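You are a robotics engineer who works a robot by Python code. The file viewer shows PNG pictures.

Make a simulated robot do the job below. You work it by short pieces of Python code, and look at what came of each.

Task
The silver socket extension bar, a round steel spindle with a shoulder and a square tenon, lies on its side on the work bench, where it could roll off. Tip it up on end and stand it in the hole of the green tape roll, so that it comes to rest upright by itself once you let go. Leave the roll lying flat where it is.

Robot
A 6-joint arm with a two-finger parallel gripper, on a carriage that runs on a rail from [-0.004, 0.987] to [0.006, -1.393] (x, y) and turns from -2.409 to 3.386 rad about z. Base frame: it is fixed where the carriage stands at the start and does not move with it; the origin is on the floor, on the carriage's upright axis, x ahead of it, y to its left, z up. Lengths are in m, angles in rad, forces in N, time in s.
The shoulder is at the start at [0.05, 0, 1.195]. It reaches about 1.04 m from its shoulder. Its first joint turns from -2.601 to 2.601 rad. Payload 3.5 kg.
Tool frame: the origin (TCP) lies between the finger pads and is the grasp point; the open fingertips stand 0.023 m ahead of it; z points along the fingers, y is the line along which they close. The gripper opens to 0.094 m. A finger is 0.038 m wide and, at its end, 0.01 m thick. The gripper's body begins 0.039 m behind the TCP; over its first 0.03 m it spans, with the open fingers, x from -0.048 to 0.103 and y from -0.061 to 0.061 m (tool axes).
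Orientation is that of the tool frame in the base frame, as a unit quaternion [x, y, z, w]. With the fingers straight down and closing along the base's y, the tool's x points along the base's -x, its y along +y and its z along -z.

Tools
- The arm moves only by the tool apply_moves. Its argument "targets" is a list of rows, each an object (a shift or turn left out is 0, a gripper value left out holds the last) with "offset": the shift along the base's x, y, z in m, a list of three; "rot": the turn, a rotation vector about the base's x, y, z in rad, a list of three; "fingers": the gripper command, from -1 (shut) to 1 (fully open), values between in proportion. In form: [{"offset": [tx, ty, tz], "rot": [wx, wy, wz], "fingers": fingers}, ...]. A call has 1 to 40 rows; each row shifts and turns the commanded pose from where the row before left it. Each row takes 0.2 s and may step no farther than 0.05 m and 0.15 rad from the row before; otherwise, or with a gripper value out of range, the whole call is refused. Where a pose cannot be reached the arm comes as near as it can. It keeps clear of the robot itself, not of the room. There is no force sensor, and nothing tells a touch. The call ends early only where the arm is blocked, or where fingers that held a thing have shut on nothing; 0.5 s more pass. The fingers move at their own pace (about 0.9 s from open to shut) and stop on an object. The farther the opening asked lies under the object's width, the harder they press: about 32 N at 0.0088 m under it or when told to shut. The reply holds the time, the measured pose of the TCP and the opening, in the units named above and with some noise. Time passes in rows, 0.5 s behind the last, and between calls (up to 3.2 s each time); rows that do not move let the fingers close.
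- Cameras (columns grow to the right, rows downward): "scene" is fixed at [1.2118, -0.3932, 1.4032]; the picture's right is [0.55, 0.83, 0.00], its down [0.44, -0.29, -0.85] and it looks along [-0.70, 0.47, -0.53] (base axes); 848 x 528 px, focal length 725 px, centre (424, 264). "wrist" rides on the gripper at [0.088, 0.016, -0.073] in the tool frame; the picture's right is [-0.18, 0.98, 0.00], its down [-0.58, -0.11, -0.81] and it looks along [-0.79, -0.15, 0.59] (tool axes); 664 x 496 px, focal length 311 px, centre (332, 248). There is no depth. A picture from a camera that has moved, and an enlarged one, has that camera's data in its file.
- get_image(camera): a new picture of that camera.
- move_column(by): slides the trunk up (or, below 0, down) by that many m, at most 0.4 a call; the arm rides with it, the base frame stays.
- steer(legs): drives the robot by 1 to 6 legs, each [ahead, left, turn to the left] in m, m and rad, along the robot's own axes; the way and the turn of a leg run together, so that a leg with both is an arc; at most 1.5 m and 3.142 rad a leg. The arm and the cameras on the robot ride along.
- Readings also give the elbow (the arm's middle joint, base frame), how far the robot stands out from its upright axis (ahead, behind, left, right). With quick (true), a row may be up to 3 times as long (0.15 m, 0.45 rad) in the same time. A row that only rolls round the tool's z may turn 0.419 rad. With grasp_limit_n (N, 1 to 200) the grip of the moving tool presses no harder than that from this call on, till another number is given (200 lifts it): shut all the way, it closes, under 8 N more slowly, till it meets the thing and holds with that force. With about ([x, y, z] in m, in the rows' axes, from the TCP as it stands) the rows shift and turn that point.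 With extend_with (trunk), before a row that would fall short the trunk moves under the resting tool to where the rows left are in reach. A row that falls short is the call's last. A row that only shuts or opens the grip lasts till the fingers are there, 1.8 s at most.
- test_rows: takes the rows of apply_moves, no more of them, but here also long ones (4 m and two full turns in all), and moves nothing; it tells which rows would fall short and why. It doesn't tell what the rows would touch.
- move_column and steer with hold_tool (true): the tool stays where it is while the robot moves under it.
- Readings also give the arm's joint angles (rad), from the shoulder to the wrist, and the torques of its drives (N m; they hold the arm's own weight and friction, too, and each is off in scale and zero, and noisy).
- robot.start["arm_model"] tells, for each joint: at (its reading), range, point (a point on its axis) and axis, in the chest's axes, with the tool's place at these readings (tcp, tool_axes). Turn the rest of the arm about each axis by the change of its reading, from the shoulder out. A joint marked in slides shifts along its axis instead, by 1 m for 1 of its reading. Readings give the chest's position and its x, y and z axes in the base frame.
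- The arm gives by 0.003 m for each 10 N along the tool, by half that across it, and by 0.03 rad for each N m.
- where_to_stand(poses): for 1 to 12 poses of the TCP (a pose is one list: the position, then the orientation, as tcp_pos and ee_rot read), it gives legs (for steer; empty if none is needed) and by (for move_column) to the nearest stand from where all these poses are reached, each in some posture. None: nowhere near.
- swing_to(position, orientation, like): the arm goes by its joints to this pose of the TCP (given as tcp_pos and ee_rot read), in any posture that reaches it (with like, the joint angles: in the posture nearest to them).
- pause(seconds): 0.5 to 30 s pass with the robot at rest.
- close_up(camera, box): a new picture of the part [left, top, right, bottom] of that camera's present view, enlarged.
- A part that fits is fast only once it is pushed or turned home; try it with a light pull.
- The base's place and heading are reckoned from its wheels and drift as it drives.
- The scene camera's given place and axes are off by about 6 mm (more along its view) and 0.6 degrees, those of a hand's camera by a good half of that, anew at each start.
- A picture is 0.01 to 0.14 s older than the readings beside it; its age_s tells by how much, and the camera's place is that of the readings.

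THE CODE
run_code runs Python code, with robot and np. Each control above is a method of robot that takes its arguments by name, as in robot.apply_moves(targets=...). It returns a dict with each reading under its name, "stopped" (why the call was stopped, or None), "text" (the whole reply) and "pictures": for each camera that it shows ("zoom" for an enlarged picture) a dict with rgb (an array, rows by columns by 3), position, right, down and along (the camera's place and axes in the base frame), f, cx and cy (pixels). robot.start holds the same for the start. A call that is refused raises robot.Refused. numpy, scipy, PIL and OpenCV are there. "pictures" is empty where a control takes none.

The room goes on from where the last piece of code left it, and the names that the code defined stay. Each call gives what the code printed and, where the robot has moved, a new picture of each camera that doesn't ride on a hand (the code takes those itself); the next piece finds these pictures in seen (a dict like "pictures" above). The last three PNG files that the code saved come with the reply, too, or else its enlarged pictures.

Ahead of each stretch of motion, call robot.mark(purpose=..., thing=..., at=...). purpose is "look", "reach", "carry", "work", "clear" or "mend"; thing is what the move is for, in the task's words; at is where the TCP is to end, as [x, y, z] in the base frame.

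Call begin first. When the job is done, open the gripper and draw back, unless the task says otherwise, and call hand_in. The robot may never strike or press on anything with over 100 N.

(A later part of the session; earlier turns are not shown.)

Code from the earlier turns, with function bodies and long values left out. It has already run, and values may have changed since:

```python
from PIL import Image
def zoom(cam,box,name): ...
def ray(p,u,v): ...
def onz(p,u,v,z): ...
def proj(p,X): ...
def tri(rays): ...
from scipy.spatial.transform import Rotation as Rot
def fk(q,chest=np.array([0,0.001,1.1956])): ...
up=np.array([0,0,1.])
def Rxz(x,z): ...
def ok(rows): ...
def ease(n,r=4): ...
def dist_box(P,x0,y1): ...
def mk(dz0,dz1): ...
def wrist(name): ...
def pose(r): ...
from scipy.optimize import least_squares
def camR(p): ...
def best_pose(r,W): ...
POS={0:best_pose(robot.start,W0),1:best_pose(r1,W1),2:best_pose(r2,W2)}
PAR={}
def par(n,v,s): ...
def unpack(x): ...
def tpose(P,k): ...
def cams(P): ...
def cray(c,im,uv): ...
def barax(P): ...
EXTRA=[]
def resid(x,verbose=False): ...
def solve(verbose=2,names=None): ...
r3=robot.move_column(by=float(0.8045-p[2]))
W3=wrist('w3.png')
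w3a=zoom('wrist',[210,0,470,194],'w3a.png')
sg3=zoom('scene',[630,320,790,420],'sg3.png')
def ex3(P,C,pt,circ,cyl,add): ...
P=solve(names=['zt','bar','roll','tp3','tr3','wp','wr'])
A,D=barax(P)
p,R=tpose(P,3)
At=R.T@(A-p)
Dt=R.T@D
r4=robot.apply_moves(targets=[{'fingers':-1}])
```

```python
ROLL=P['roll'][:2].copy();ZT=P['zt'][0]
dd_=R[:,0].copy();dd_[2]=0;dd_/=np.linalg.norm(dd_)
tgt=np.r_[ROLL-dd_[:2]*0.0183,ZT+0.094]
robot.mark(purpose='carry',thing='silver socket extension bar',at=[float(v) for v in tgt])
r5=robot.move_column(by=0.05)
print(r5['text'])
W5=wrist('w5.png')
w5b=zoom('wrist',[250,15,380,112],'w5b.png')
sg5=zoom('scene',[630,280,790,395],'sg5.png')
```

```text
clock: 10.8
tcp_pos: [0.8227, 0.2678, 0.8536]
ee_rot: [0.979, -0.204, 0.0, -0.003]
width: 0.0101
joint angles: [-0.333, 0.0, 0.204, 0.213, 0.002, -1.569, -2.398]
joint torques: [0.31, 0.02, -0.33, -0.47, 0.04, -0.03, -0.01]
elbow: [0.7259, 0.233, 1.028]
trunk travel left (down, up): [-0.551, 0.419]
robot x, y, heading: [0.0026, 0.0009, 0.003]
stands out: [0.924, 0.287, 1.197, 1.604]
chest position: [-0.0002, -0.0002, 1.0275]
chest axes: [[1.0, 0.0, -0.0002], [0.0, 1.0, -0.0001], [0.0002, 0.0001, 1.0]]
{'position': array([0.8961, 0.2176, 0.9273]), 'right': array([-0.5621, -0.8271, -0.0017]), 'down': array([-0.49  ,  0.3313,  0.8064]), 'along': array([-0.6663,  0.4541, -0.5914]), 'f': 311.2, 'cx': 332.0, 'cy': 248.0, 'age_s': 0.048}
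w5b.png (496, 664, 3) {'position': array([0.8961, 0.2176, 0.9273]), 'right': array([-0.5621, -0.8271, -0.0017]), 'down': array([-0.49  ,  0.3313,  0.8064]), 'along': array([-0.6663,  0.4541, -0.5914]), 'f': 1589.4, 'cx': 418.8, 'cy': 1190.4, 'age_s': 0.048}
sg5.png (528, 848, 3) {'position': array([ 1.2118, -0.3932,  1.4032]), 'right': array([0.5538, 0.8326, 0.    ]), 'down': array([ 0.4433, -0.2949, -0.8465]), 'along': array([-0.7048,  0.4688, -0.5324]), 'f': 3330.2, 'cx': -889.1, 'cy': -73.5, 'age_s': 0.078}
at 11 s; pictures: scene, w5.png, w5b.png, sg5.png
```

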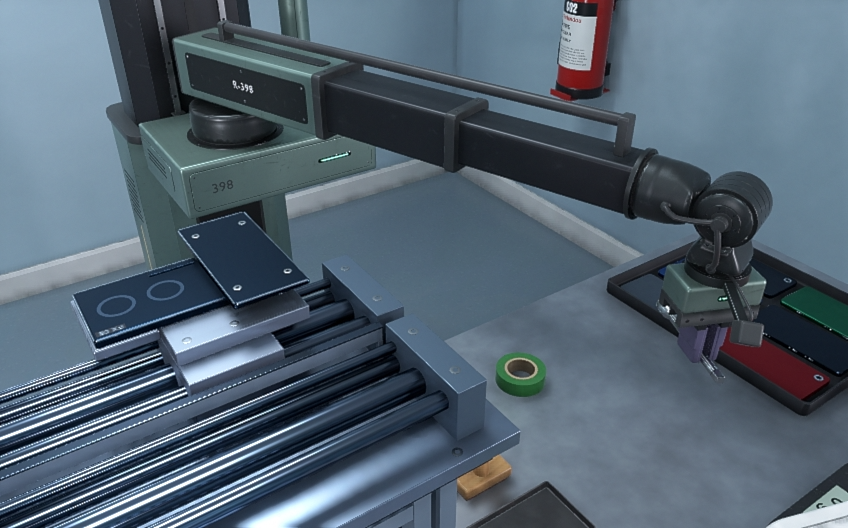

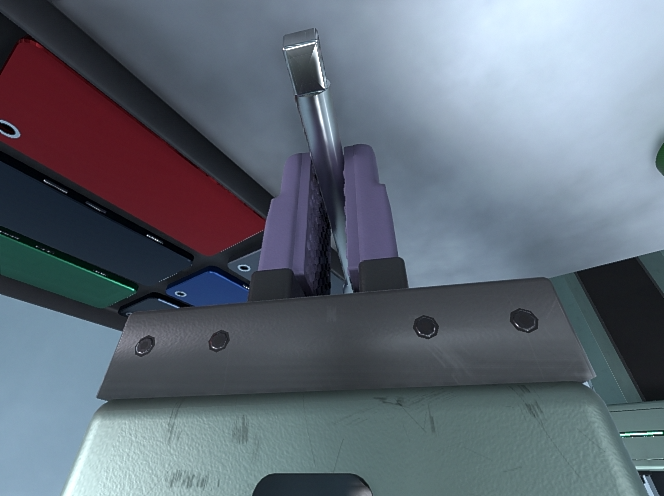

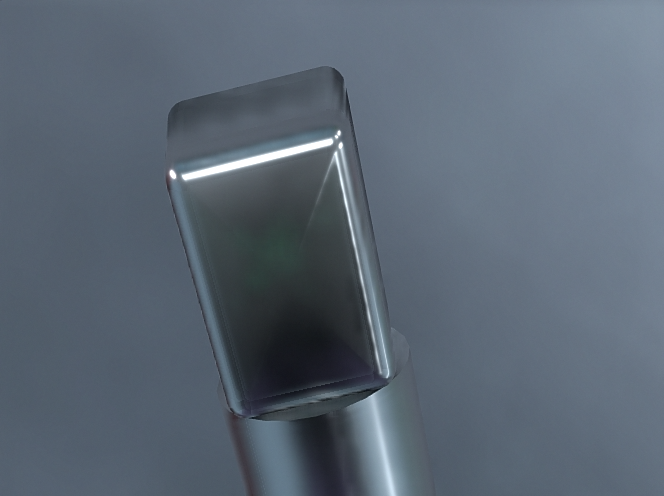

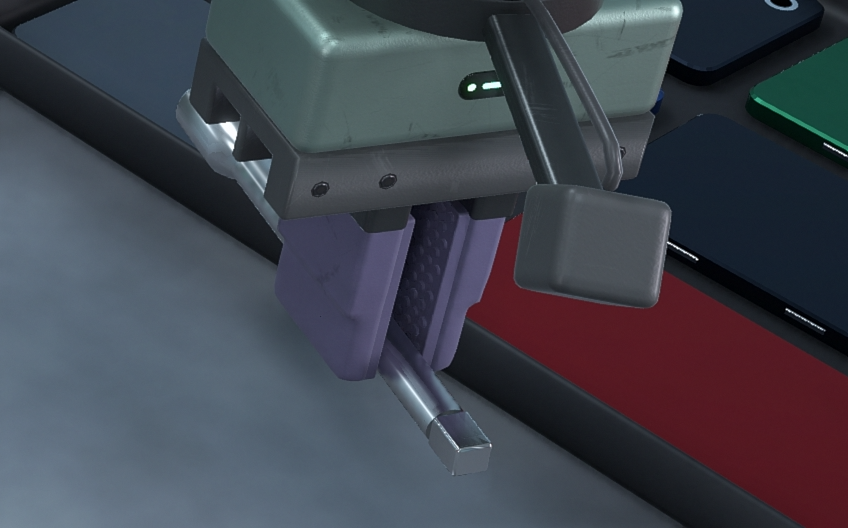

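```python
POS[5]=best_pose(r5,W5);par('tp5',[0,0,0],0.0006);par('tr5',[0,0,0],0.0015)
p5=np.array([0.8221,0.2674,0.855]);R5=R.copy()
Dw=dd_*np.cos(0.03)-up*np.sin(0.03)
Dt=R5.T@Dw;Dt[1]=0;Dt/=np.linalg.norm(Dt)
At=np.array([0,0,0.0183])-Dt*0.0938
Dw=R5@Dt
axv=np.cross(Dw,up);ang=np.arctan2(np.linalg.norm(axv),Dw@up);axv/=np.linalg.norm(axv)
Rf=Rot.from_rotvec(axv*ang).as_matrix()@R5
L=0.172
Wc0=p5-R5[:,2]*L
Wc1=np.r_[ROLL-(Rf@(At+[0,0,L]))[:2],Wc0[2]]
print(Dt,At,axv,ang,Wc0,Wc1)
def ik(p,R,q0,chest):
    def f(x):
        q=[x[0],0,x[1],x[1],x[2],x[3],x[4]];pp_,RR=fk(q,chest)
        return np.r_[(pp_-p)[:2],Rot.from_matrix(RR@R.T).as_rotvec()]
    return least_squares(f,q0).x
def swing_rows(n,dz=0,L=0.172):
    s=ease(n,3);ps=[];rows=[]
    for t in s:
        Rt=Rot.from_rotvec(axv*ang*t).as_matrix()@R5
        ps.append(Wc0+(Wc1-Wc0)*t+Rt[:,2]*L+up*dz*t)
    for i in range(n):
        rows.append({'offset':[float(v) for v in ps[i+1]-ps[i]],'rot':[float(v) for v in axv*ang*(s[i+1]-s[i])]})
    return rows,ps,s
rows,ps,s=swing_rows(18)
q=np.array([-0.333,0.208,0,-1.57,-2.4])
for t,pp_ in zip(s,ps):
    Rt=Rot.from_rotvec(axv*ang*t).as_matrix()@R5
    q=ik(pp_,Rt,q,np.array([0,0,1.027]));print(round(t,2),q,pp_,pp_+Rt@At)
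for dz in [0,-0.0005,0.0005,-0.001,0.001]:
    print(dz,robot.test_rows(targets=swing_rows(18,dz)[0])['text'])
```

```text
[0.8227 0.2678 0.8536] [0.8219 0.2677 0.8545] [0.8222 0.2674 0.8555] [-0.0018 -0.0003  0.0005]
[0.9996 0.     0.0291] [-0.0938  0.      0.0156] [-0.3988 -0.917   0.    ] 1.6007955758399934 [0.8219 0.2665 1.027 ] [0.524  0.1747 1.027 ]
0.0 [-0.3325  0.2083  0.0043 -1.568  -2.3987] [0.8221 0.2674 0.855 ] [0.7361 0.3049 0.8395]
0.02 [-0.3328  0.2057 -0.0137 -1.5484 -2.3984] [0.8213 0.264  0.8551] [0.7358 0.3013 0.8371]
0.05 [-0.3332  0.2006 -0.0499 -1.5091 -2.3967] [0.8198 0.2573 0.8555] [0.7353 0.2942 0.8326]
0.1 [-0.3339  0.1928 -0.1046 -1.4505 -2.3915] [0.8175 0.2473 0.8572] [0.7349 0.2833 0.8269]
0.17 [-0.3348  0.1824 -0.1789 -1.3729 -2.3793] [0.814 0.234 0.861] [0.7349 0.2685 0.8214]
0.23 [-0.3358  0.172  -0.2556 -1.2966 -2.3609] [0.8102 0.2209 0.8668] [0.7353 0.2536 0.8182]
0.3 [-0.3369  0.1616 -0.3358 -1.222  -2.3359] [0.8056 0.2082 0.8744] [0.736  0.2386 0.8173]
0.37 [-0.338   0.1512 -0.4205 -1.1497 -2.3036] [0.8003 0.1957 0.8837] [0.7366 0.2235 0.8189]
0.43 [-0.3392  0.1409 -0.5109 -1.0804 -2.2634] [0.7939 0.1837 0.8947] [0.7369 0.2086 0.8228]
0.5 [-0.3404  0.1305 -0.6083 -1.0149 -2.2143] [0.7864 0.1723 0.9071] [0.7368 0.1939 0.829 ]
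0.57 [-0.3418  0.1201 -0.7137 -0.9541 -2.1556] [0.7776 0.1613 0.9209] [0.7359 0.1796 0.8375]
0.63 [-0.3432  0.1097 -0.8282 -0.8992 -2.0864] [0.7674 0.151  0.9359] [0.7341 0.1656 0.8482]
0.7 [-0.3448  0.0993 -0.9526 -0.8515 -2.0065] [0.7557 0.1413 0.952 ] [0.7311 0.1521 0.8608]
0.77 [-0.3464  0.089  -1.0869 -0.8122 -1.9158] [0.7424 0.1324 0.9689] [0.7268 0.1393 0.8754]
0.83 [-0.3482  0.0786 -1.2304 -0.7827 -1.8155] [0.7273 0.1242 0.9865] [0.721  0.127  0.8917]
0.9 [-0.3501  0.0682 -1.3809 -0.7642 -1.7079] [0.7106 0.1167 1.0045] [0.7135 0.1155 0.9095]
0.95 [-0.3516  0.0604 -1.4967 -0.7581 -1.6243] [0.6968 0.1116 1.0182] [0.7067 0.1074 0.9238]
0.98 [-0.3526  0.0552 -1.5743 -0.7578 -1.5682] [0.6871 0.1085 1.0274] [0.7016 0.1023 0.9337]
1.0 [-0.3532  0.0527 -1.6131 -0.7588 -1.5401] [0.6821 0.107  1.032 ] [0.6989 0.0998 0.9387]
0 every row is in reach
-0.0005 every row is in reach
0.0005 every row is in reach
-0.001 every row is in reach
0.001 every row is in reach
at 11 s; pictures: scene
```

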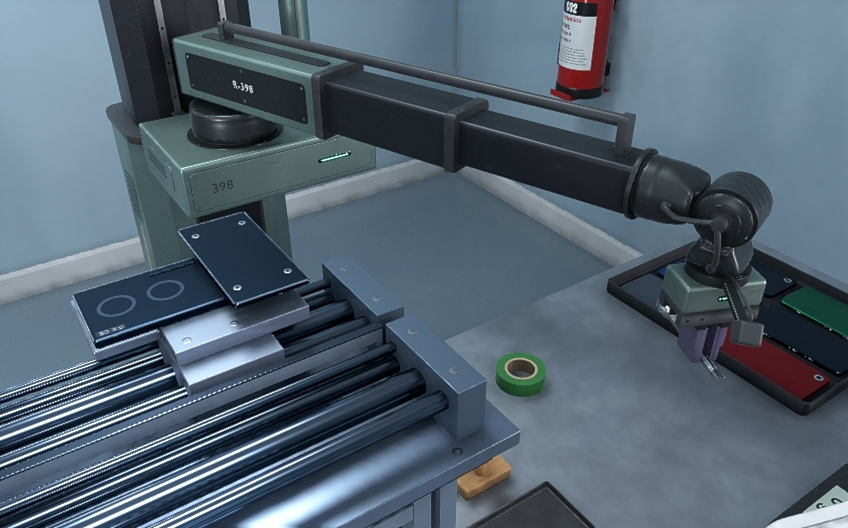

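```python
r6=robot.apply_moves(targets=swing_rows(18)[0])
print(r6['text'])
W6=wrist('w6.png')
w6b=zoom('wrist',[250,15,380,112],'w6b.png')
sg6=zoom('scene',[400,120,670,290],'sg6.png')
POS[6]=best_pose(r6,W6);par('tp6',[0,0,0],0.0008);par('tr6',[0,0,0],0.002)
print(POS[6][0]+POS[6][1]@At,POS[6][1]@Dt)
```

```text
clock: 14.8
tcp_pos: [0.681, 0.1073, 1.0319]
ee_rot: [0.682, -0.141, 0.703, 0.144]
width: 0.0101
joint angles: [-0.356, 0.0, 0.049, 0.058, -1.616, -0.766, -1.536]
joint torques: [-0.25, 0.04, 0.2, 0.23, -0.93, -0.11, 0.02]
elbow: [0.4284, 0.1429, 1.0254]
joints allow a turn about the tool's z of: [4.538, -1.396]
trunk travel left (down, up): [-0.551, 0.419]
robot x, y, heading: [0.0026, 0.0009, 0.003]
stands out: [0.71, 0.287, 1.197, 1.604]
chest position: [-0.0004, -0.0002, 1.0272]
chest axes: [[1.0, 0.0, 0.0], [0.0, 1.0, -0.0001], [0.0, 0.0001, 1.0]]
{'position': array([0.6057, 0.1233, 1.1171]), 'right': array([-0.386 , -0.9038, -0.1846]), 'down': array([-0.6793,  0.414 , -0.6059]), 'along': array([ 0.6241, -0.1086, -0.7738]), 'f': 311.2, 'cx': 332.0, 'cy': 248.0, 'age_s': 0.049}
w6b.png (496, 664, 3) {'position': array([0.6057, 0.1233, 1.1171]), 'right': array([-0.386 , -0.9038, -0.1846]), 'down': array([-0.6793,  0.414 , -0.6059]), 'along': array([ 0.6241, -0.1086, -0.7738]), 'f': 1589.4, 'cx': 418.8, 'cy': 1190.4, 'age_s': 0.049}
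sg6.png (528, 848, 3) {'position': array([ 1.2118, -0.3932,  1.4032]), 'right': array([0.5538, 0.8326, 0.    ]), 'down': array([ 0.4433, -0.2949, -0.8465]), 'along': array([-0.7048,  0.4688, -0.5324]), 'f': 2252.8, 'cx': 79.2, 'cy': 447.2, 'age_s': 0.079}
[0.681  0.1073 1.0319] [0.6815 0.1081 1.0313] [0.6829 0.1082 1.0326] [ 0.0006 -0.0019 -0.0021]
[0.6987 0.1007 0.9387] [-0.0011 -0.0006  1.    ]
at 15 s; pictures: scene, w6.png, w6b.png, sg6.png
```

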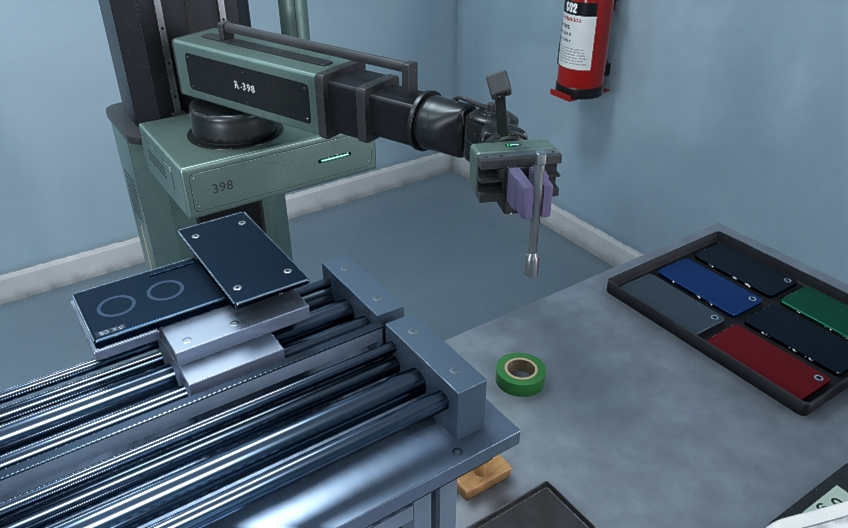

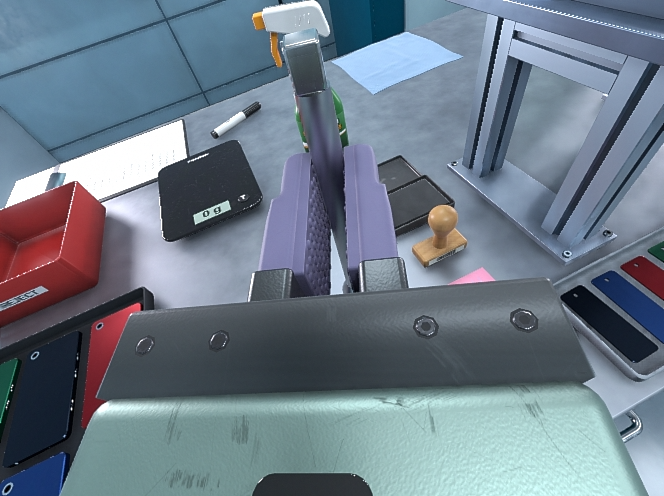

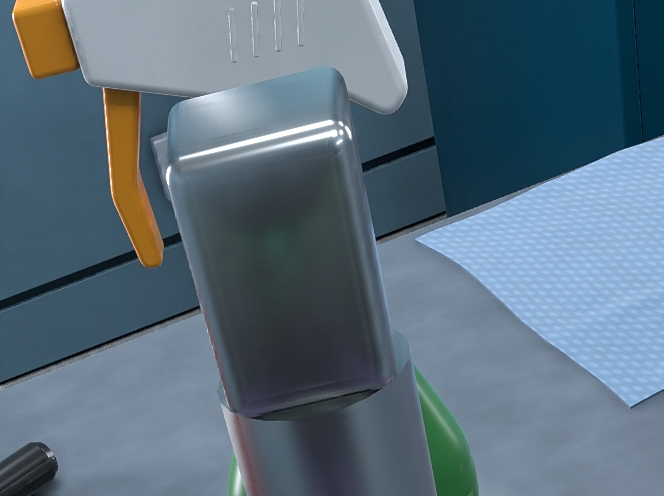

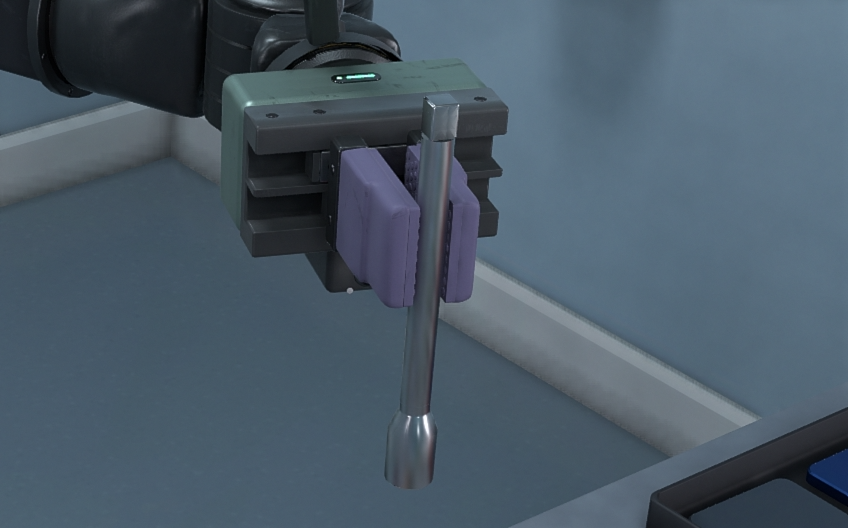

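```python
from PIL import ImageDraw
def cproj(c,im,X):
    Y=(np.atleast_2d(X)-c[0])@c[1];return np.stack([im['cx']+im['f']*Y[:,0]/Y[:,2],im['cy']+im['f']*Y[:,1]/Y[:,2]],1)
def ring(Cc,N,r):
    e1=np.cross(N,[0,1,0.1]);e1/=np.linalg.norm(e1);e2=np.cross(N,e1);t=np.linspace(0,2*np.pi,41)[:,None]
    return Cc+r*(np.cos(t)*e1+np.sin(t)*e2)
def overlay(im,A,D,name):
    I=Image.fromarray(im['rgb']).convert('RGB');dr=ImageDraw.Draw(I);c=cams(P)['s']
    for X,col in [(ring(A,D,0.009),'red'),(ring(A+D*0.1365,D,0.0055),'red'),(ring(A+D*0.05,D,0.0055),'red'),(ring(np.r_[ROLL,ZT+0.019],up,0.0173),'yellow')]:
        for u,v in cproj(c,im,X): dr.point((u,v),fill=col)
    I.save(name)
sg6b=zoom('scene',[430,145,650,282],'sg6b.png')
overlay(sg6b,POS[6][0]+POS[6][1]@At,POS[6][1]@Dt,'o6.png')
w6s=zoom('wrist',[385,190,515,287],'w6s.png')
```

```text
sg6b.png (528, 848, 3) {'position': array([ 1.2118, -0.3932,  1.4032]), 'right': array([0.5538, 0.8326, 0.    ]), 'down': array([ 0.4433, -0.2949, -0.8465]), 'along': array([-0.7048,  0.4688, -0.5324]), 'f': 2795.4, 'cx': -23.1, 'cy': 458.6, 'age_s': 0.079}
Traceback (most recent call last):
  File "code25", line 14, in <module>
    overlay(sg6b,POS[6][0]+POS[6][1]@At,POS[6][1]@Dt,'o6.png')
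    ~~~~~~~^^^^^^^^^^^^^^^^^^^^^^^^^^^^^^^^^^^^^^^^^^^^^^^^^^^
  File "code25", line 9, in overlay
    I=Image.fromarray(im['rgb']).convert('RGB');dr=ImageDraw.Draw(I);c=cams(P)['s']
                                                                       ~~~~^^^
  File "code18", line 38, in cams
    p,R=tpose(P,k);C[k]=(p+R@C['t'][0],R@Rm,P['fs'][1],P['k1'][1])
        ~~~~~^^^^^
  File "code18", line 32, in tpose
    def tpose(P,k): return POS[k][0]+P['tp%d'%k],Rot.from_rotvec(P['tr%d'%k]).as_matrix()@POS[k][1]
                                     ~^^^^^^^^^^
KeyError: 'tp5'
at 15 s; pictures: sg6b.png
```

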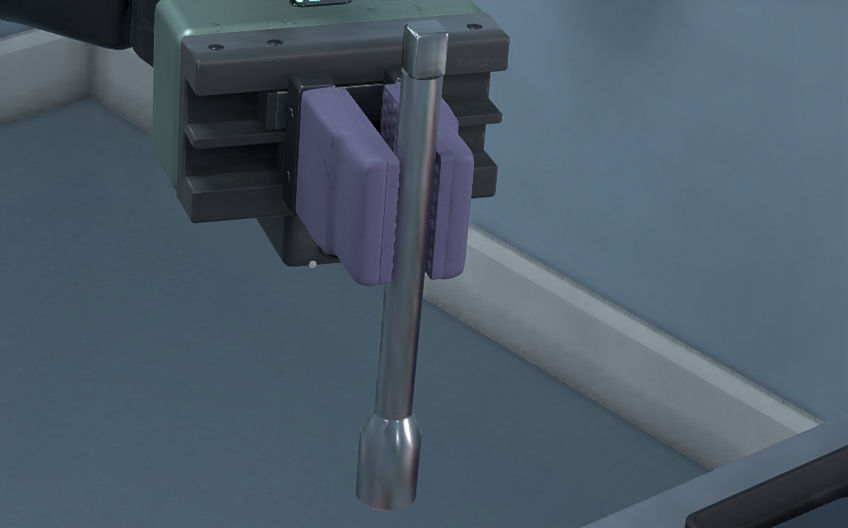

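```python
par('dy',[0,0],[0.0003,0.002])
def held(P):
    A,D=barax(P);p,R=tpose(P,3);At=R.T@(A-p);Dt=R.T@D
    Dt[1]=P['dy'][1];Dt/=np.linalg.norm(Dt);At[1]=P['dy'][0]+Dt[1]*At[0]
    return At,Dt
def barw(P,k):
    At,Dt=held(P);p,R=tpose(P,k);return p+R@At,R@Dt
def ex6(P,C,pt,circ,cyl,add):
    B=P['bar'];bo=P['bolt'];p,R=tpose(P,6);A,D=barw(P,6)
    add('slope',(B[3]+0.031)/0.003)
    for uv,y in [((215.5,47.5),bo[2]),((274.5,43),bo[1]),((474.5,27),-bo[2])]: pt('bolt6','s',sg6b,uv,p+R@np.array([bo[0],y,bo[3]]))
    cyl('shaft6','s',sg6b,[(402,82),(442,84),(375,408),(412,410)],A,D,B[5],1.5)
    cyl('sock6','s',sg6b,[(356,490),(417,492)],A,D,B[4],1.5)
    circ('end6','s',sg6b,[(386,510)],A,D,B[4]-0.0003,1.5)
    circ('shend6','s',sg6b,[(422,79)],A+D*B[6],D,B[5],2)
    pt('tip6','s',sg6b,(426,27),A+D*B[7],2)
EXTRA.append(ex6)
P=solve(names=['zt','bar','roll','tp6','tr6','dy','sp','sr'])
ROLL=P['roll'][:2].copy();ZT=P['zt'][0]
print(barw(P,6),held(P))
overlay(sg6b,*barw(P,6),'o6.png')
```

```text
sp [-0.7  1.3 -2.2]
('end', 1, (350, 436)) [-5.2]
('end', 2, (395, 397)) [-8.6]
('end', 's', (230, 49)) [-7.8]
('end', 's', (250, 42)) [-3.9]
('shend', 2, (240, 121)) [2.6]
('shend', 's', (508, 433)) [-3.4]
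slope [3.8]
('end6', 's', (386, 510)) [-2.6]
cost 74.30268557089205 354
zt [0.7796] [0.0007]
bar [ 0.7296  0.308  -0.4097 -0.0195  0.0086  0.0055  0.139   0.1565] [0.001  0.0006 0.0026 0.0048 0.0002 0.0001 0.001  0.001 ]
roll [0.6985 0.1002 0.0189 0.0173 0.0204 0.0311] [0.0005 0.0005 0.0003 0.0002 0.0002 0.0002]
tp6 [ 0.     -0.0006  0.0001] [0.0007 0.0006 0.0006]
tr6 [-0.0007 -0.0007 -0.0002] [0.0019 0.0019 0.0019]
dy [ 0.0001 -0.0005] [0.0002 0.0018]
sp [-0.0042  0.0079 -0.0133] [0.0017 0.0015 0.0017]
sr [-0.0019 -0.001  -0.0031] [0.0014 0.0022 0.0019]
(array([0.7002, 0.0992, 0.9314]), array([-0.0113,  0.0047,  0.9999])) (array([-0.1012,  0.0002,  0.017 ]), array([ 0.9998, -0.0005,  0.0186]))
at 15 s; pictures: o6.png
```

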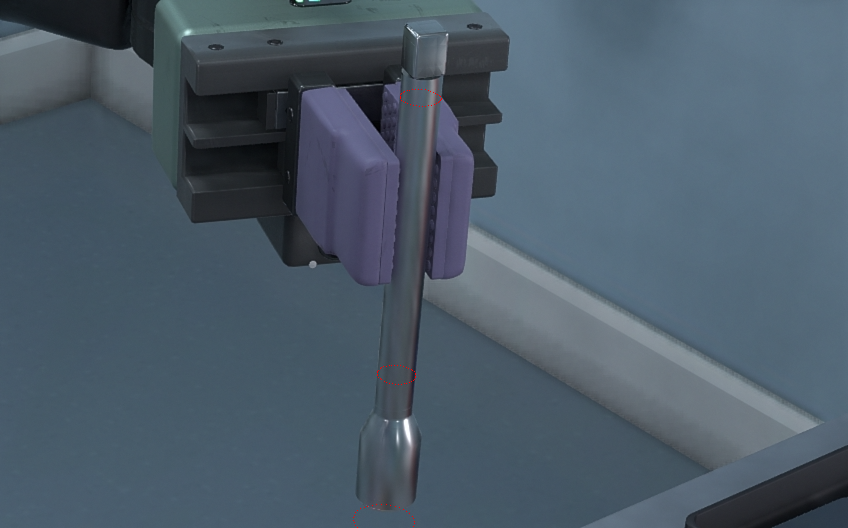

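```python
par('bar',[0.736,0.3047,-0.4066,-0.03,0.009,0.0055,0.1365,0.149],1);par('zt',0.7798,1)
INIT={'sp':[-0.0054,0.0083,-0.0114],'sr':[-0.003,-0.0033,-0.0034],'wp':[-0.002,-0.0019,0.0014],'wr':[0.0011,-0.0014,-0.0041]}
for n in ['zring','red','grey','blue','navy','s1','s2','s3','sz','tab','roll','bolt','seam','padc']: INIT[n]=P[n].copy()
def solve(verbose=2,names=None):
    x0=np.concatenate([np.array(INIT.get(n,v),float) for n,(v,s) in PAR.items()])
    sol=least_squares(resid,x0,x_scale=0.001,loss='soft_l1',f_scale=2)
    resid(sol.x,verbose);print('cost',sol.cost,len(sol.fun))
    sd=unpack(np.sqrt(np.diag(np.linalg.inv(sol.jac.T@sol.jac))));P=unpack(sol.x)
    for n in (names or P): print(n,P[n],sd[n])
    return P
P=solve(names=['zt','bar','roll','tp6','tr6','dy','sp','sr'])
ROLL=P['roll'][:2].copy();ZT=P['zt'][0]
print(barw(P,6),held(P))
overlay(sg6b,*barw(P,6),'o6.png')
```

```text
cost 12.542146083770795 354
zt [0.7802] [0.0007]
bar [ 0.7363  0.3044 -0.4063 -0.0297  0.009   0.0055  0.1362  0.1487] [0.0006 0.0005 0.0024 0.0026 0.0001 0.0001 0.0005 0.0005]
roll [0.699  0.0997 0.0189 0.0173 0.0203 0.031 ] [0.0005 0.0004 0.0003 0.0002 0.0002 0.0002]
tp6 [-0.0002 -0.0001  0.0001] [0.0007 0.0006 0.0006]
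tr6 [ 0.0005 -0.0009  0.0002] [0.0018 0.0019 0.0019]
dy [-0.0001  0.0007] [0.0002 0.0018]
sp [-0.005   0.0085 -0.012 ] [0.0017 0.0015 0.0015]
sr [-0.0031 -0.0022 -0.0034] [0.0013 0.002  0.0018]
(array([0.6982, 0.1009, 0.9393]), array([-0.0027, -0.0015,  1.    ])) (array([-0.0932, -0.0001,  0.0151]), array([0.9996, 0.0007, 0.0286]))
at 15 s; pictures: o6.png
```

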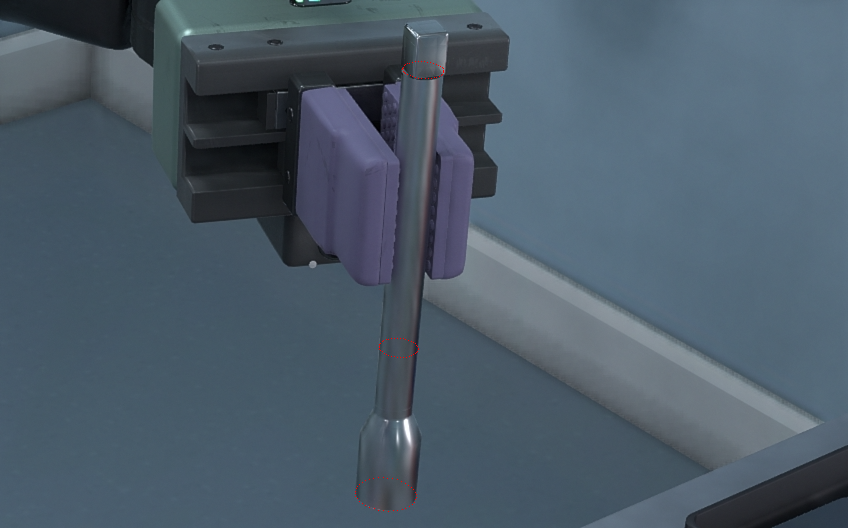

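```python
r7=robot.move_column(by=-0.132)
print(r7['text'])
W7=wrist('w7.png')
POS[7]=best_pose(r7,W7);par('tp7',[0,0,0],0.0008);par('tr7',[0,0,0],0.002)
P['tp7']=P['tp6'];P['tr7']=P['tr6']
print(barw(P,7))
sg7=zoom('scene',[410,255,645,402],'sg7.png')
overlay(sg7,*barw(P,7),'o7.png')
```

```text
clock: 16.8
tcp_pos: [0.6815, 0.1076, 0.9002]
ee_rot: [0.682, -0.142, 0.703, 0.145]
width: 0.0101
joint angles: [-0.356, 0.0, 0.049, 0.058, -1.613, -0.766, -1.538]
joint torques: [0.03, -0.01, 0.05, -0.05, -0.82, -0.04, -0.05]
elbow: [0.4319, 0.1403, 0.8971]
trunk travel left (down, up): [-0.419, 0.551]
robot x, y, heading: [0.0026, 0.0009, 0.003]
stands out: [0.71, 0.287, 1.197, 1.604]
chest position: [0.0009, -0.0004, 0.8943]
chest axes: [[1.0, 0.0, -0.0001], [0.0, 1.0, 0.0], [0.0001, 0.0, 1.0]]
{'position': array([0.6061, 0.1215, 0.9848]), 'right': array([-0.3876, -0.9028, -0.1864]), 'down': array([-0.6789,  0.4163, -0.6048]), 'along': array([ 0.6236, -0.1079, -0.7742]), 'f': 311.2, 'cx': 332.0, 'cy': 248.0, 'age_s': 0.052}
[0.6815 0.1076 0.9002] [0.6818 0.1063 0.899 ] [0.6829 0.1082 0.8994] [ 0.0005 -0.0002 -0.    ]
(array([0.6984, 0.1005, 0.8069]), array([-0.0025, -0.0026,  1.    ]))
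sg7.png (528, 848, 3) {'position': array([ 1.2118, -0.3932,  1.4032]), 'right': array([0.5538, 0.8326, 0.    ]), 'down': array([ 0.4433, -0.2949, -0.8465]), 'along': array([-0.7048,  0.4688, -0.5324]), 'f': 2605.3, 'cx': 52.2, 'cy': 32.3, 'age_s': 0.048}
at 17 s; pictures: scene, w7.png, sg7.png, o7.png
```

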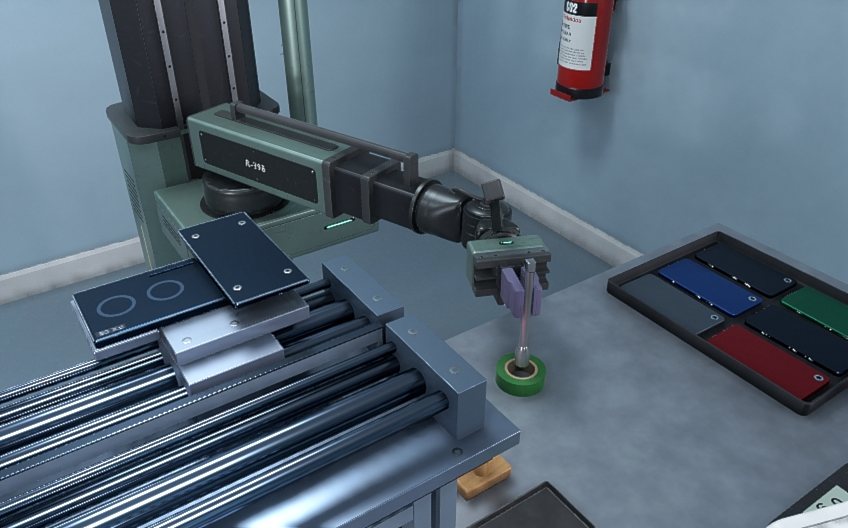

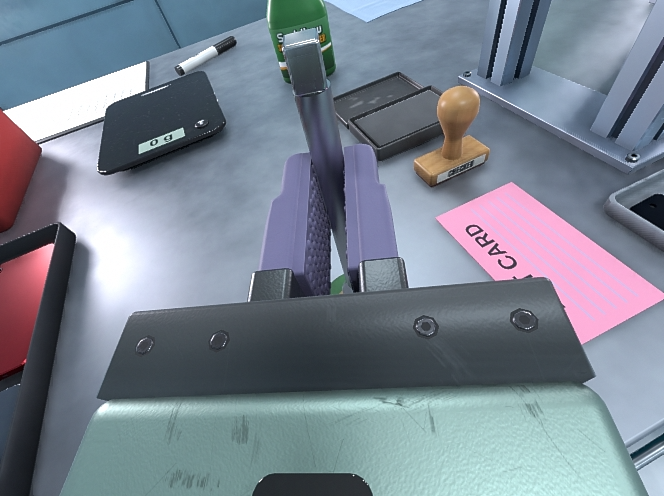

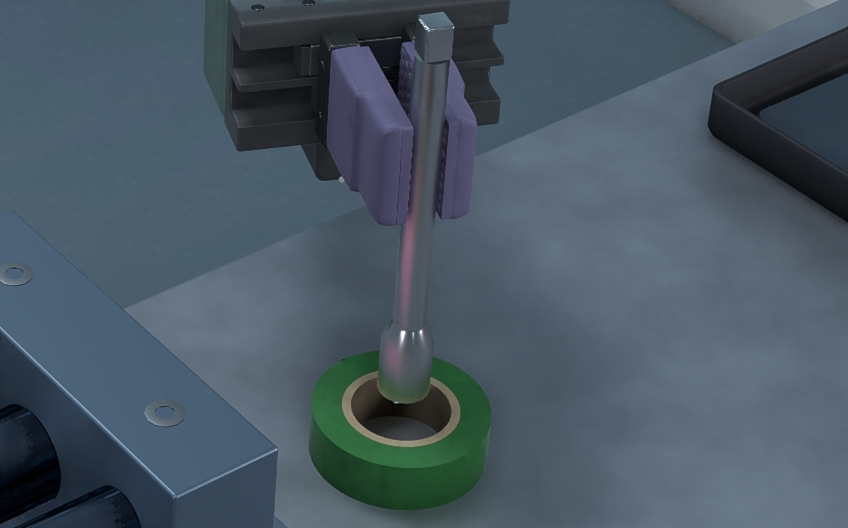

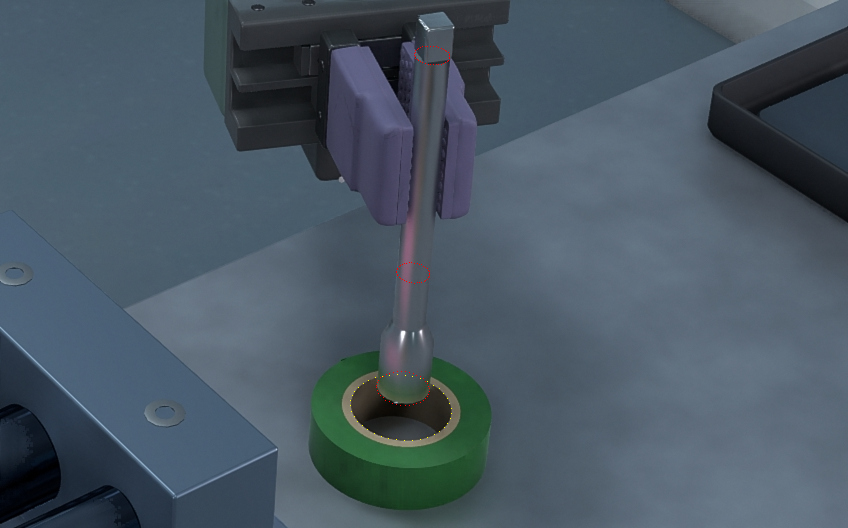

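```python
r8=robot.move_column(by=-0.0275)
print(r8['text'])
W8=wrist('w8.png')
POS[8]=best_pose(r8,W8);par('tp8',[0,0,0],0.0008);par('tr8',[0,0,0],0.002)
P['tp8']=P['tp6'];P['tr8']=P['tr6']
print(barw(P,8))
sg8=zoom('scene',[410,255,645,402],'sg8.png')
w8b=zoom('wrist',[250,15,380,112],'w8b.png')
import cv2
def shift(a,b,box,m=90):
    x0,y0,x1,y1=box
    ga=cv2.cvtColor(a['rgb'],cv2.COLOR_RGB2GRAY).astype(np.float32);gb=cv2.cvtColor(b['rgb'],cv2.COLOR_RGB2GRAY).astype(np.float32)
    res=cv2.matchTemplate(gb,ga[y0:y1,x0:x1],cv2.TM_CCOEFF_NORMED);_,mx,_,(u,v)=cv2.minMaxLoc(res)
    du=(res[v,u-1]-res[v,u+1])/(2*(res[v,u-1]+res[v,u+1]-2*res[v,u]));dv=(res[v-1,u]-res[v+1,u])/(2*(res[v-1,u]+res[v+1,u]-2*res[v,u]))
    return u+du-x0,v+dv-y0,mx
print(shift(sg7,sg8,(370,120,470,205)))
A7,D7=barw(P,7);X=A7+D7*0.093
print(np.diff(cproj(cams(P)['s'],sg7,np.array([X,X-up*0.0275])),axis=0))
```

```text
clock: 17.6
tcp_pos: [0.682, 0.1084, 0.8732]
ee_rot: [0.679, -0.143, 0.705, 0.146]
width: 0.0101
joint angles: [-0.356, 0.0, 0.049, 0.058, -1.621, -0.766, -1.532]
joint torques: [-0.18, 0.0, -0.9, -0.96, 0.49, -0.08, -0.08]
elbow: [0.4309, 0.1418, 0.8666]
trunk travel left (down, up): [-0.392, 0.578]
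robot x, y, heading: [0.0026, 0.0009, 0.003]
stands out: [0.71, 0.287, 1.197, 1.604]
chest position: [-0.0003, 0.0002, 0.8654]
chest axes: [[1.0, 0.0001, 0.0007], [-0.0001, 1.0, 0.0], [-0.0007, 0.0, 1.0]]
{'position': array([0.6046, 0.1219, 0.9586]), 'right': array([-0.3848, -0.9038, -0.1873]), 'down': array([-0.676 ,  0.4142, -0.6096]), 'along': array([ 0.6285, -0.1079, -0.7703]), 'f': 311.2, 'cx': 332.0, 'cy': 248.0, 'age_s': 0.034}
[0.682  0.1084 0.8732] [0.6809 0.1065 0.8733] [0.6828 0.1082 0.8714] [-0.0001  0.0011  0.0008]
(array([0.6989, 0.1007, 0.7801]), array([-0.009 , -0.0011,  1.    ]))
sg8.png (528, 848, 3) {'position': array([ 1.2118, -0.3932,  1.4032]), 'right': array([0.5538, 0.8326, 0.    ]), 'down': array([ 0.4433, -0.2949, -0.8465]), 'along': array([-0.7048,  0.4688, -0.5324]), 'f': 2605.3, 'cx': 52.2, 'cy': 32.3, 'age_s': 0.097}
w8b.png (496, 664, 3) {'position': array([0.6046, 0.1219, 0.9586]), 'right': array([-0.3848, -0.9038, -0.1873]), 'down': array([-0.676 ,  0.4142, -0.6096]), 'along': array([ 0.6285, -0.1079, -0.7703]), 'f': 1589.4, 'cx': 418.8, 'cy': 1190.4, 'age_s': 0.034}
(np.float32(-5.9447937), np.float32(65.93234), 0.9324333667755127)
[[-6.2043 67.8455]]
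at 18 s; pictures: scene, w8.png, sg8.png, w8b.png
```

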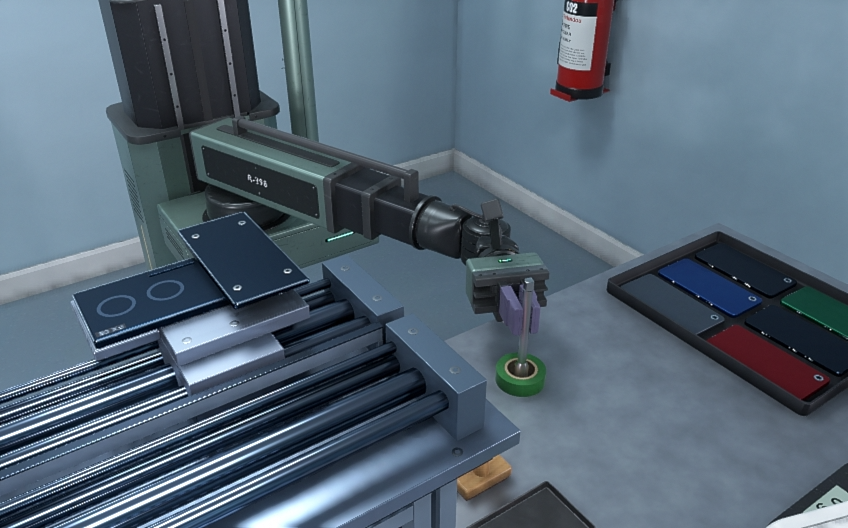

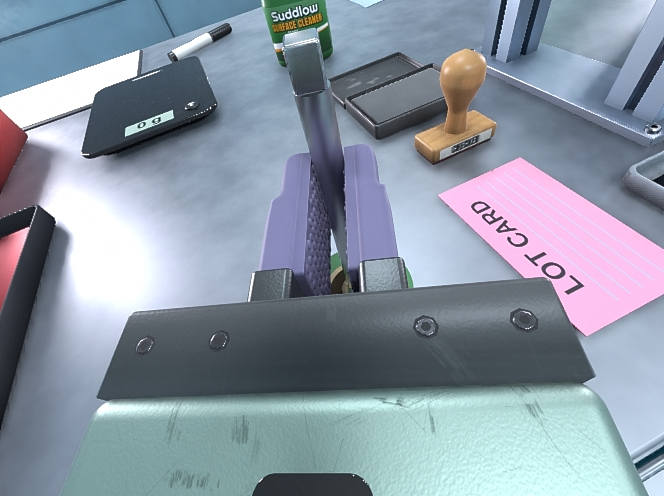

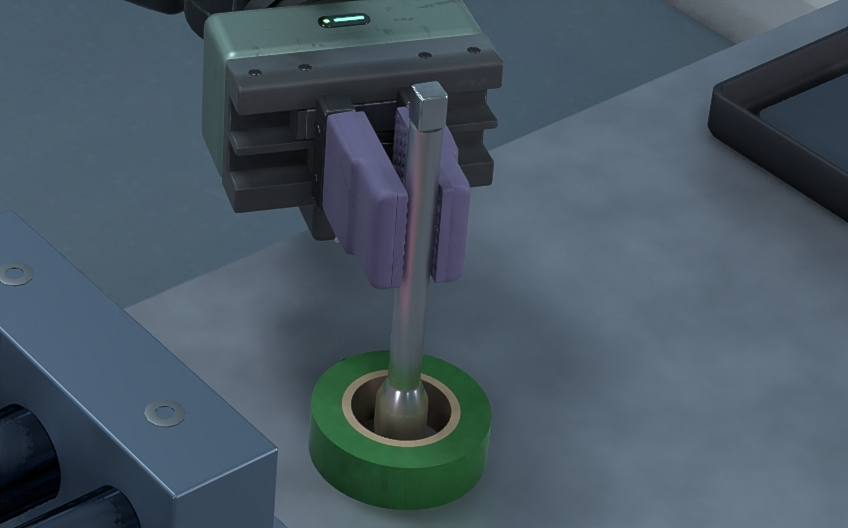

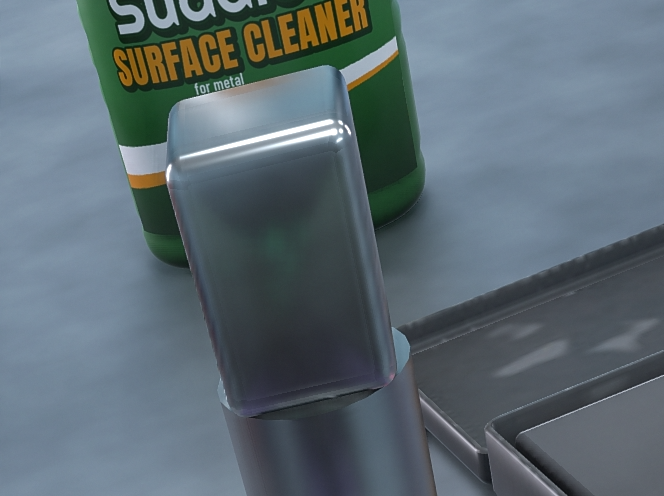

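```python
back=np.array([0.682,0.108,0.872])-dd_*0.08
robot.mark(purpose='clear',thing='silver socket extension bar',at=[float(v) for v in back])
r9=robot.apply_moves(targets=[{'fingers':0.2}])
print(r9['text'])
W9=wrist('w9.png')
sg9=zoom('scene',[410,255,645,402],'sg9.png')
```

```text
clock: 18.8
tcp_pos: [0.6827, 0.108, 0.8734]
ee_rot: [0.681, -0.142, 0.704, 0.145]
width: 0.0569
joint angles: [-0.356, 0.0, 0.049, 0.058, -1.616, -0.766, -1.536]
joint torques: [0.03, 0.01, -0.01, -0.01, -0.72, -0.04, -0.04]
elbow: [0.4309, 0.1418, 0.8666]
joints allow a turn about the tool's z of: [4.538, -1.396]
trunk travel left (down, up): [-0.392, 0.578]
robot x, y, heading: [0.0026, 0.0009, 0.003]
stands out: [0.719, 0.287, 1.197, 1.604]
chest position: [0.0002, 0.0002, 0.8659]
chest axes: [[1.0, 0.0, 0.0], [0.0, 1.0, 0.0], [0.0, 0.0, 1.0]]
{'position': array([0.6057, 0.1227, 0.958 ]), 'right': array([-0.386 , -0.9035, -0.186 ]), 'down': array([-0.6774,  0.4145, -0.6077]), 'along': array([ 0.6262, -0.1085, -0.7721]), 'f': 311.2, 'cx': 332.0, 'cy': 248.0, 'age_s': 0.037}
sg9.png (528, 848, 3) {'position': array([ 1.2118, -0.3932,  1.4032]), 'right': array([0.5538, 0.8326, 0.    ]), 'down': array([ 0.4433, -0.2949, -0.8465]), 'along': array([-0.7048,  0.4688, -0.5324]), 'f': 2605.3, 'cx': 52.2, 'cy': 32.3, 'age_s': 0.101}
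at 19 s; pictures: scene, w9.png, sg9.png
```

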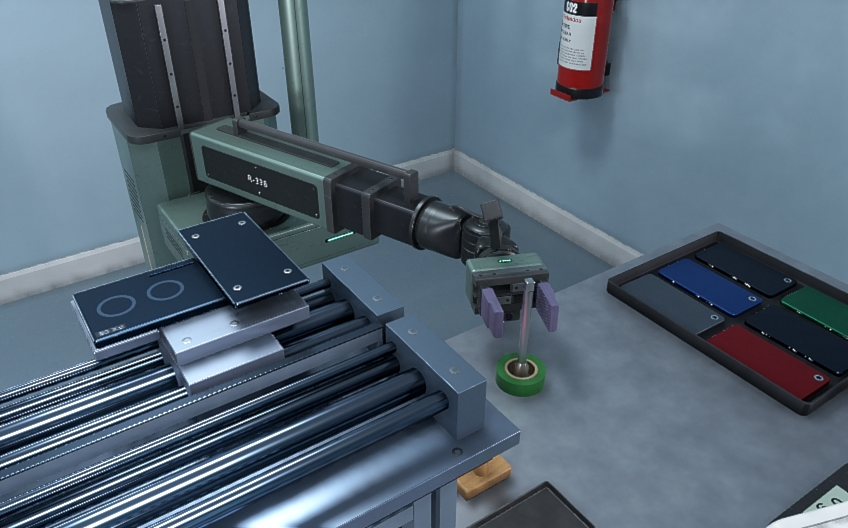

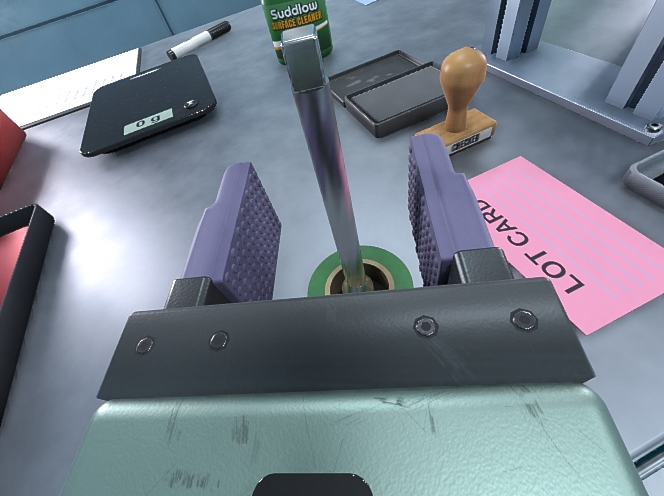

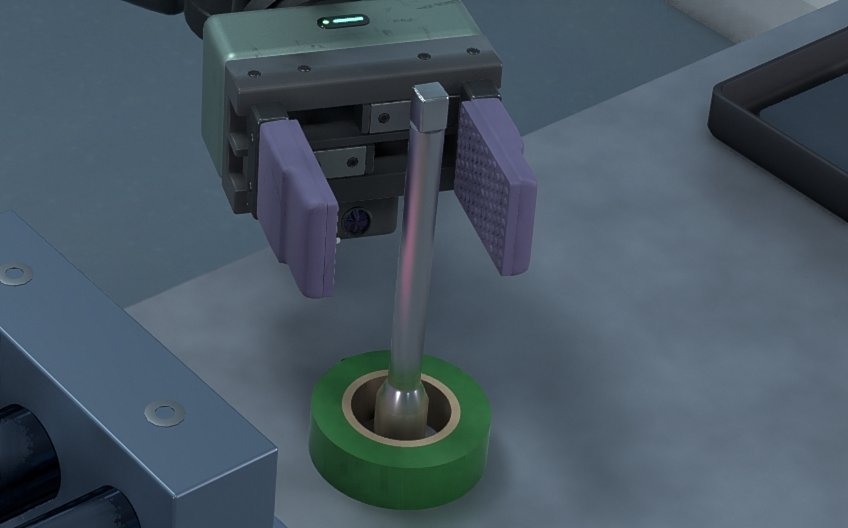

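```python
s=ease(5,2)
for dz in [0,-0.0005,0.0005,-0.001,0.001]:
    rows=[{'offset':[float(v) for v in (-dd_*0.09+up*dz)*(s[i+1]-s[i])],'fingers':1.0} for i in range(5)]
    t_=robot.test_rows(targets=rows)['text'];print(dz,t_)
    if t_.startswith('every'): break
else: raise SystemExit
robot.mark(purpose='clear',thing='silver socket extension bar',at=[float(v) for v in np.array([0.682,0.108,0.872])-dd_*0.09])
r10=robot.apply_moves(targets=rows)
print(r10['text'])
W10=wrist('w10.png')
sg10=zoom('scene',[410,255,645,402],'sg10.png')
```

```text
0 every row is in reach
clock: 20.2
tcp_pos: [0.5985, 0.1422, 0.8725]
ee_rot: [0.682, -0.142, 0.703, 0.145]
width: 0.0939
joint angles: [-0.494, 0.0, 0.017, 0.026, -1.609, -0.904, -1.545]
joint torques: [0.32, -0.02, 0.15, 0.12, -0.81, 0.01, -0.02]
elbow: [0.3488, 0.1612, 0.8647]
joints allow a turn about the tool's z of: [4.538, -1.396]
trunk travel left (down, up): [-0.392, 0.578]
robot x, y, heading: [0.0026, 0.0009, 0.003]
stands out: [0.643, 0.287, 1.197, 1.604]
chest position: [0.0002, 0.0002, 0.8659]
chest axes: [[1.0, 0.0, 0.0], [0.0, 1.0, 0.0], [0.0, 0.0, 1.0]]
{'position': array([0.5218, 0.1562, 0.9585]), 'right': array([-0.3862, -0.9033, -0.1867]), 'down': array([-0.6797,  0.4155, -0.6045]), 'along': array([ 0.6236, -0.1065, -0.7745]), 'f': 311.2, 'cx': 332.0, 'cy': 248.0, 'age_s': 0.031}
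sg10.png (528, 848, 3) {'position': array([ 1.2118, -0.3932,  1.4032]), 'right': array([0.5538, 0.8326, 0.    ]), 'down': array([ 0.4433, -0.2949, -0.8465]), 'along': array([-0.7048,  0.4688, -0.5324]), 'f': 2605.3, 'cx': 52.2, 'cy': 32.3, 'age_s': 0.094}
at 20 s; pictures: scene, w10.png, sg10.png
```

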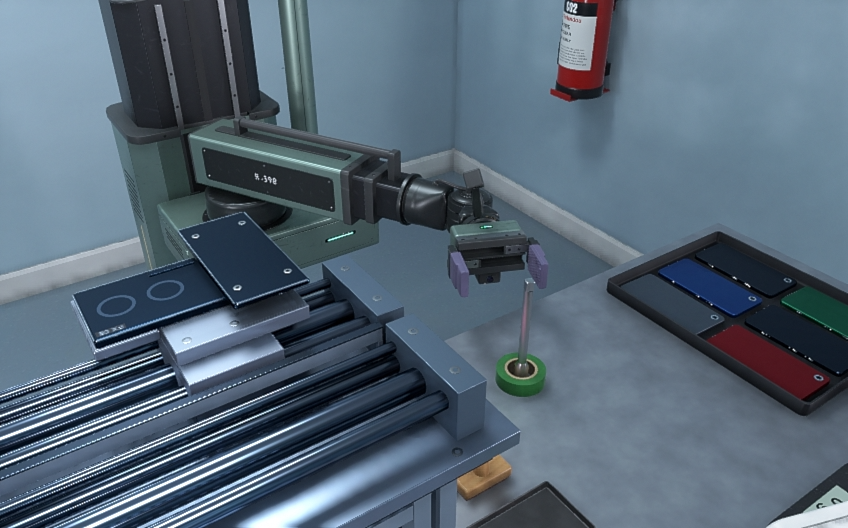

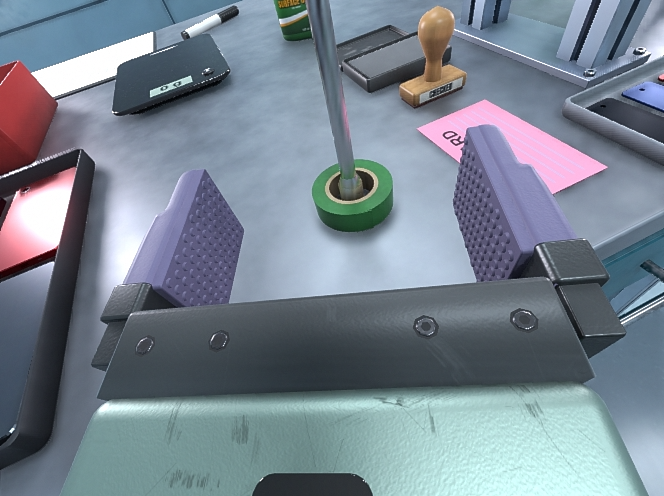

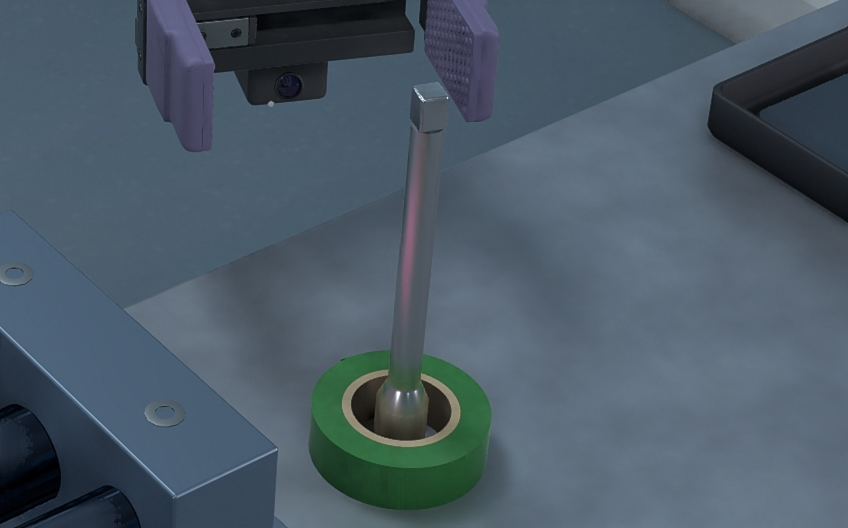

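```python
robot.pause(seconds=2)
sg11=zoom('scene',[410,255,645,402],'sg11.png')
robot.pause(seconds=0.7)
sg12=zoom('scene',[410,255,645,402],'sg12.png')
print(shift(sg10,sg11,(405,78,452,180)),shift(sg11,sg12,(405,78,452,180)),'roll',shift(sg7,sg12,(305,445,495,515)))
overlay(sg12,np.array([0.6988,0.1005,ZT]),up,'o12.png')
w12=zoom('wrist',[280,135,425,243],'w12.png')
```

```text
sg11.png (528, 848, 3) {'position': array([ 1.2118, -0.3932,  1.4032]), 'right': array([0.5538, 0.8326, 0.    ]), 'down': array([ 0.4433, -0.2949, -0.8465]), 'along': array([-0.7048,  0.4688, -0.5324]), 'f': 2605.3, 'cx': 52.2, 'cy': 32.3, 'age_s': 0.1}
sg12.png (528, 848, 3) {'position': array([ 1.2118, -0.3932,  1.4032]), 'right': array([0.5538, 0.8326, 0.    ]), 'down': array([ 0.4433, -0.2949, -0.8465]), 'along': array([-0.7048,  0.4688, -0.5324]), 'f': 2605.3, 'cx': 52.2, 'cy': 32.3, 'age_s': 0.069}
(np.float32(0.0095825195), np.float32(-0.0065689087), 0.996439516544342) (np.float32(0.0020141602), np.float32(0.00047302246), 0.9976950883865356) roll (np.float32(-0.0016784668), np.float32(0.035461426), 0.9962431788444519)
w12.png (496, 664, 3) {'position': array([0.5221, 0.1562, 0.9585]), 'right': array([-0.3862, -0.9033, -0.1869]), 'down': array([-0.6798,  0.4156, -0.6044]), 'along': array([ 0.6235, -0.1062, -0.7745]), 'f': 1425.0, 'cx': 238.1, 'cy': 518.2, 'age_s': 0.039}
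at 23 s; pictures: scene, sg12.png, o12.png, w12.png
```

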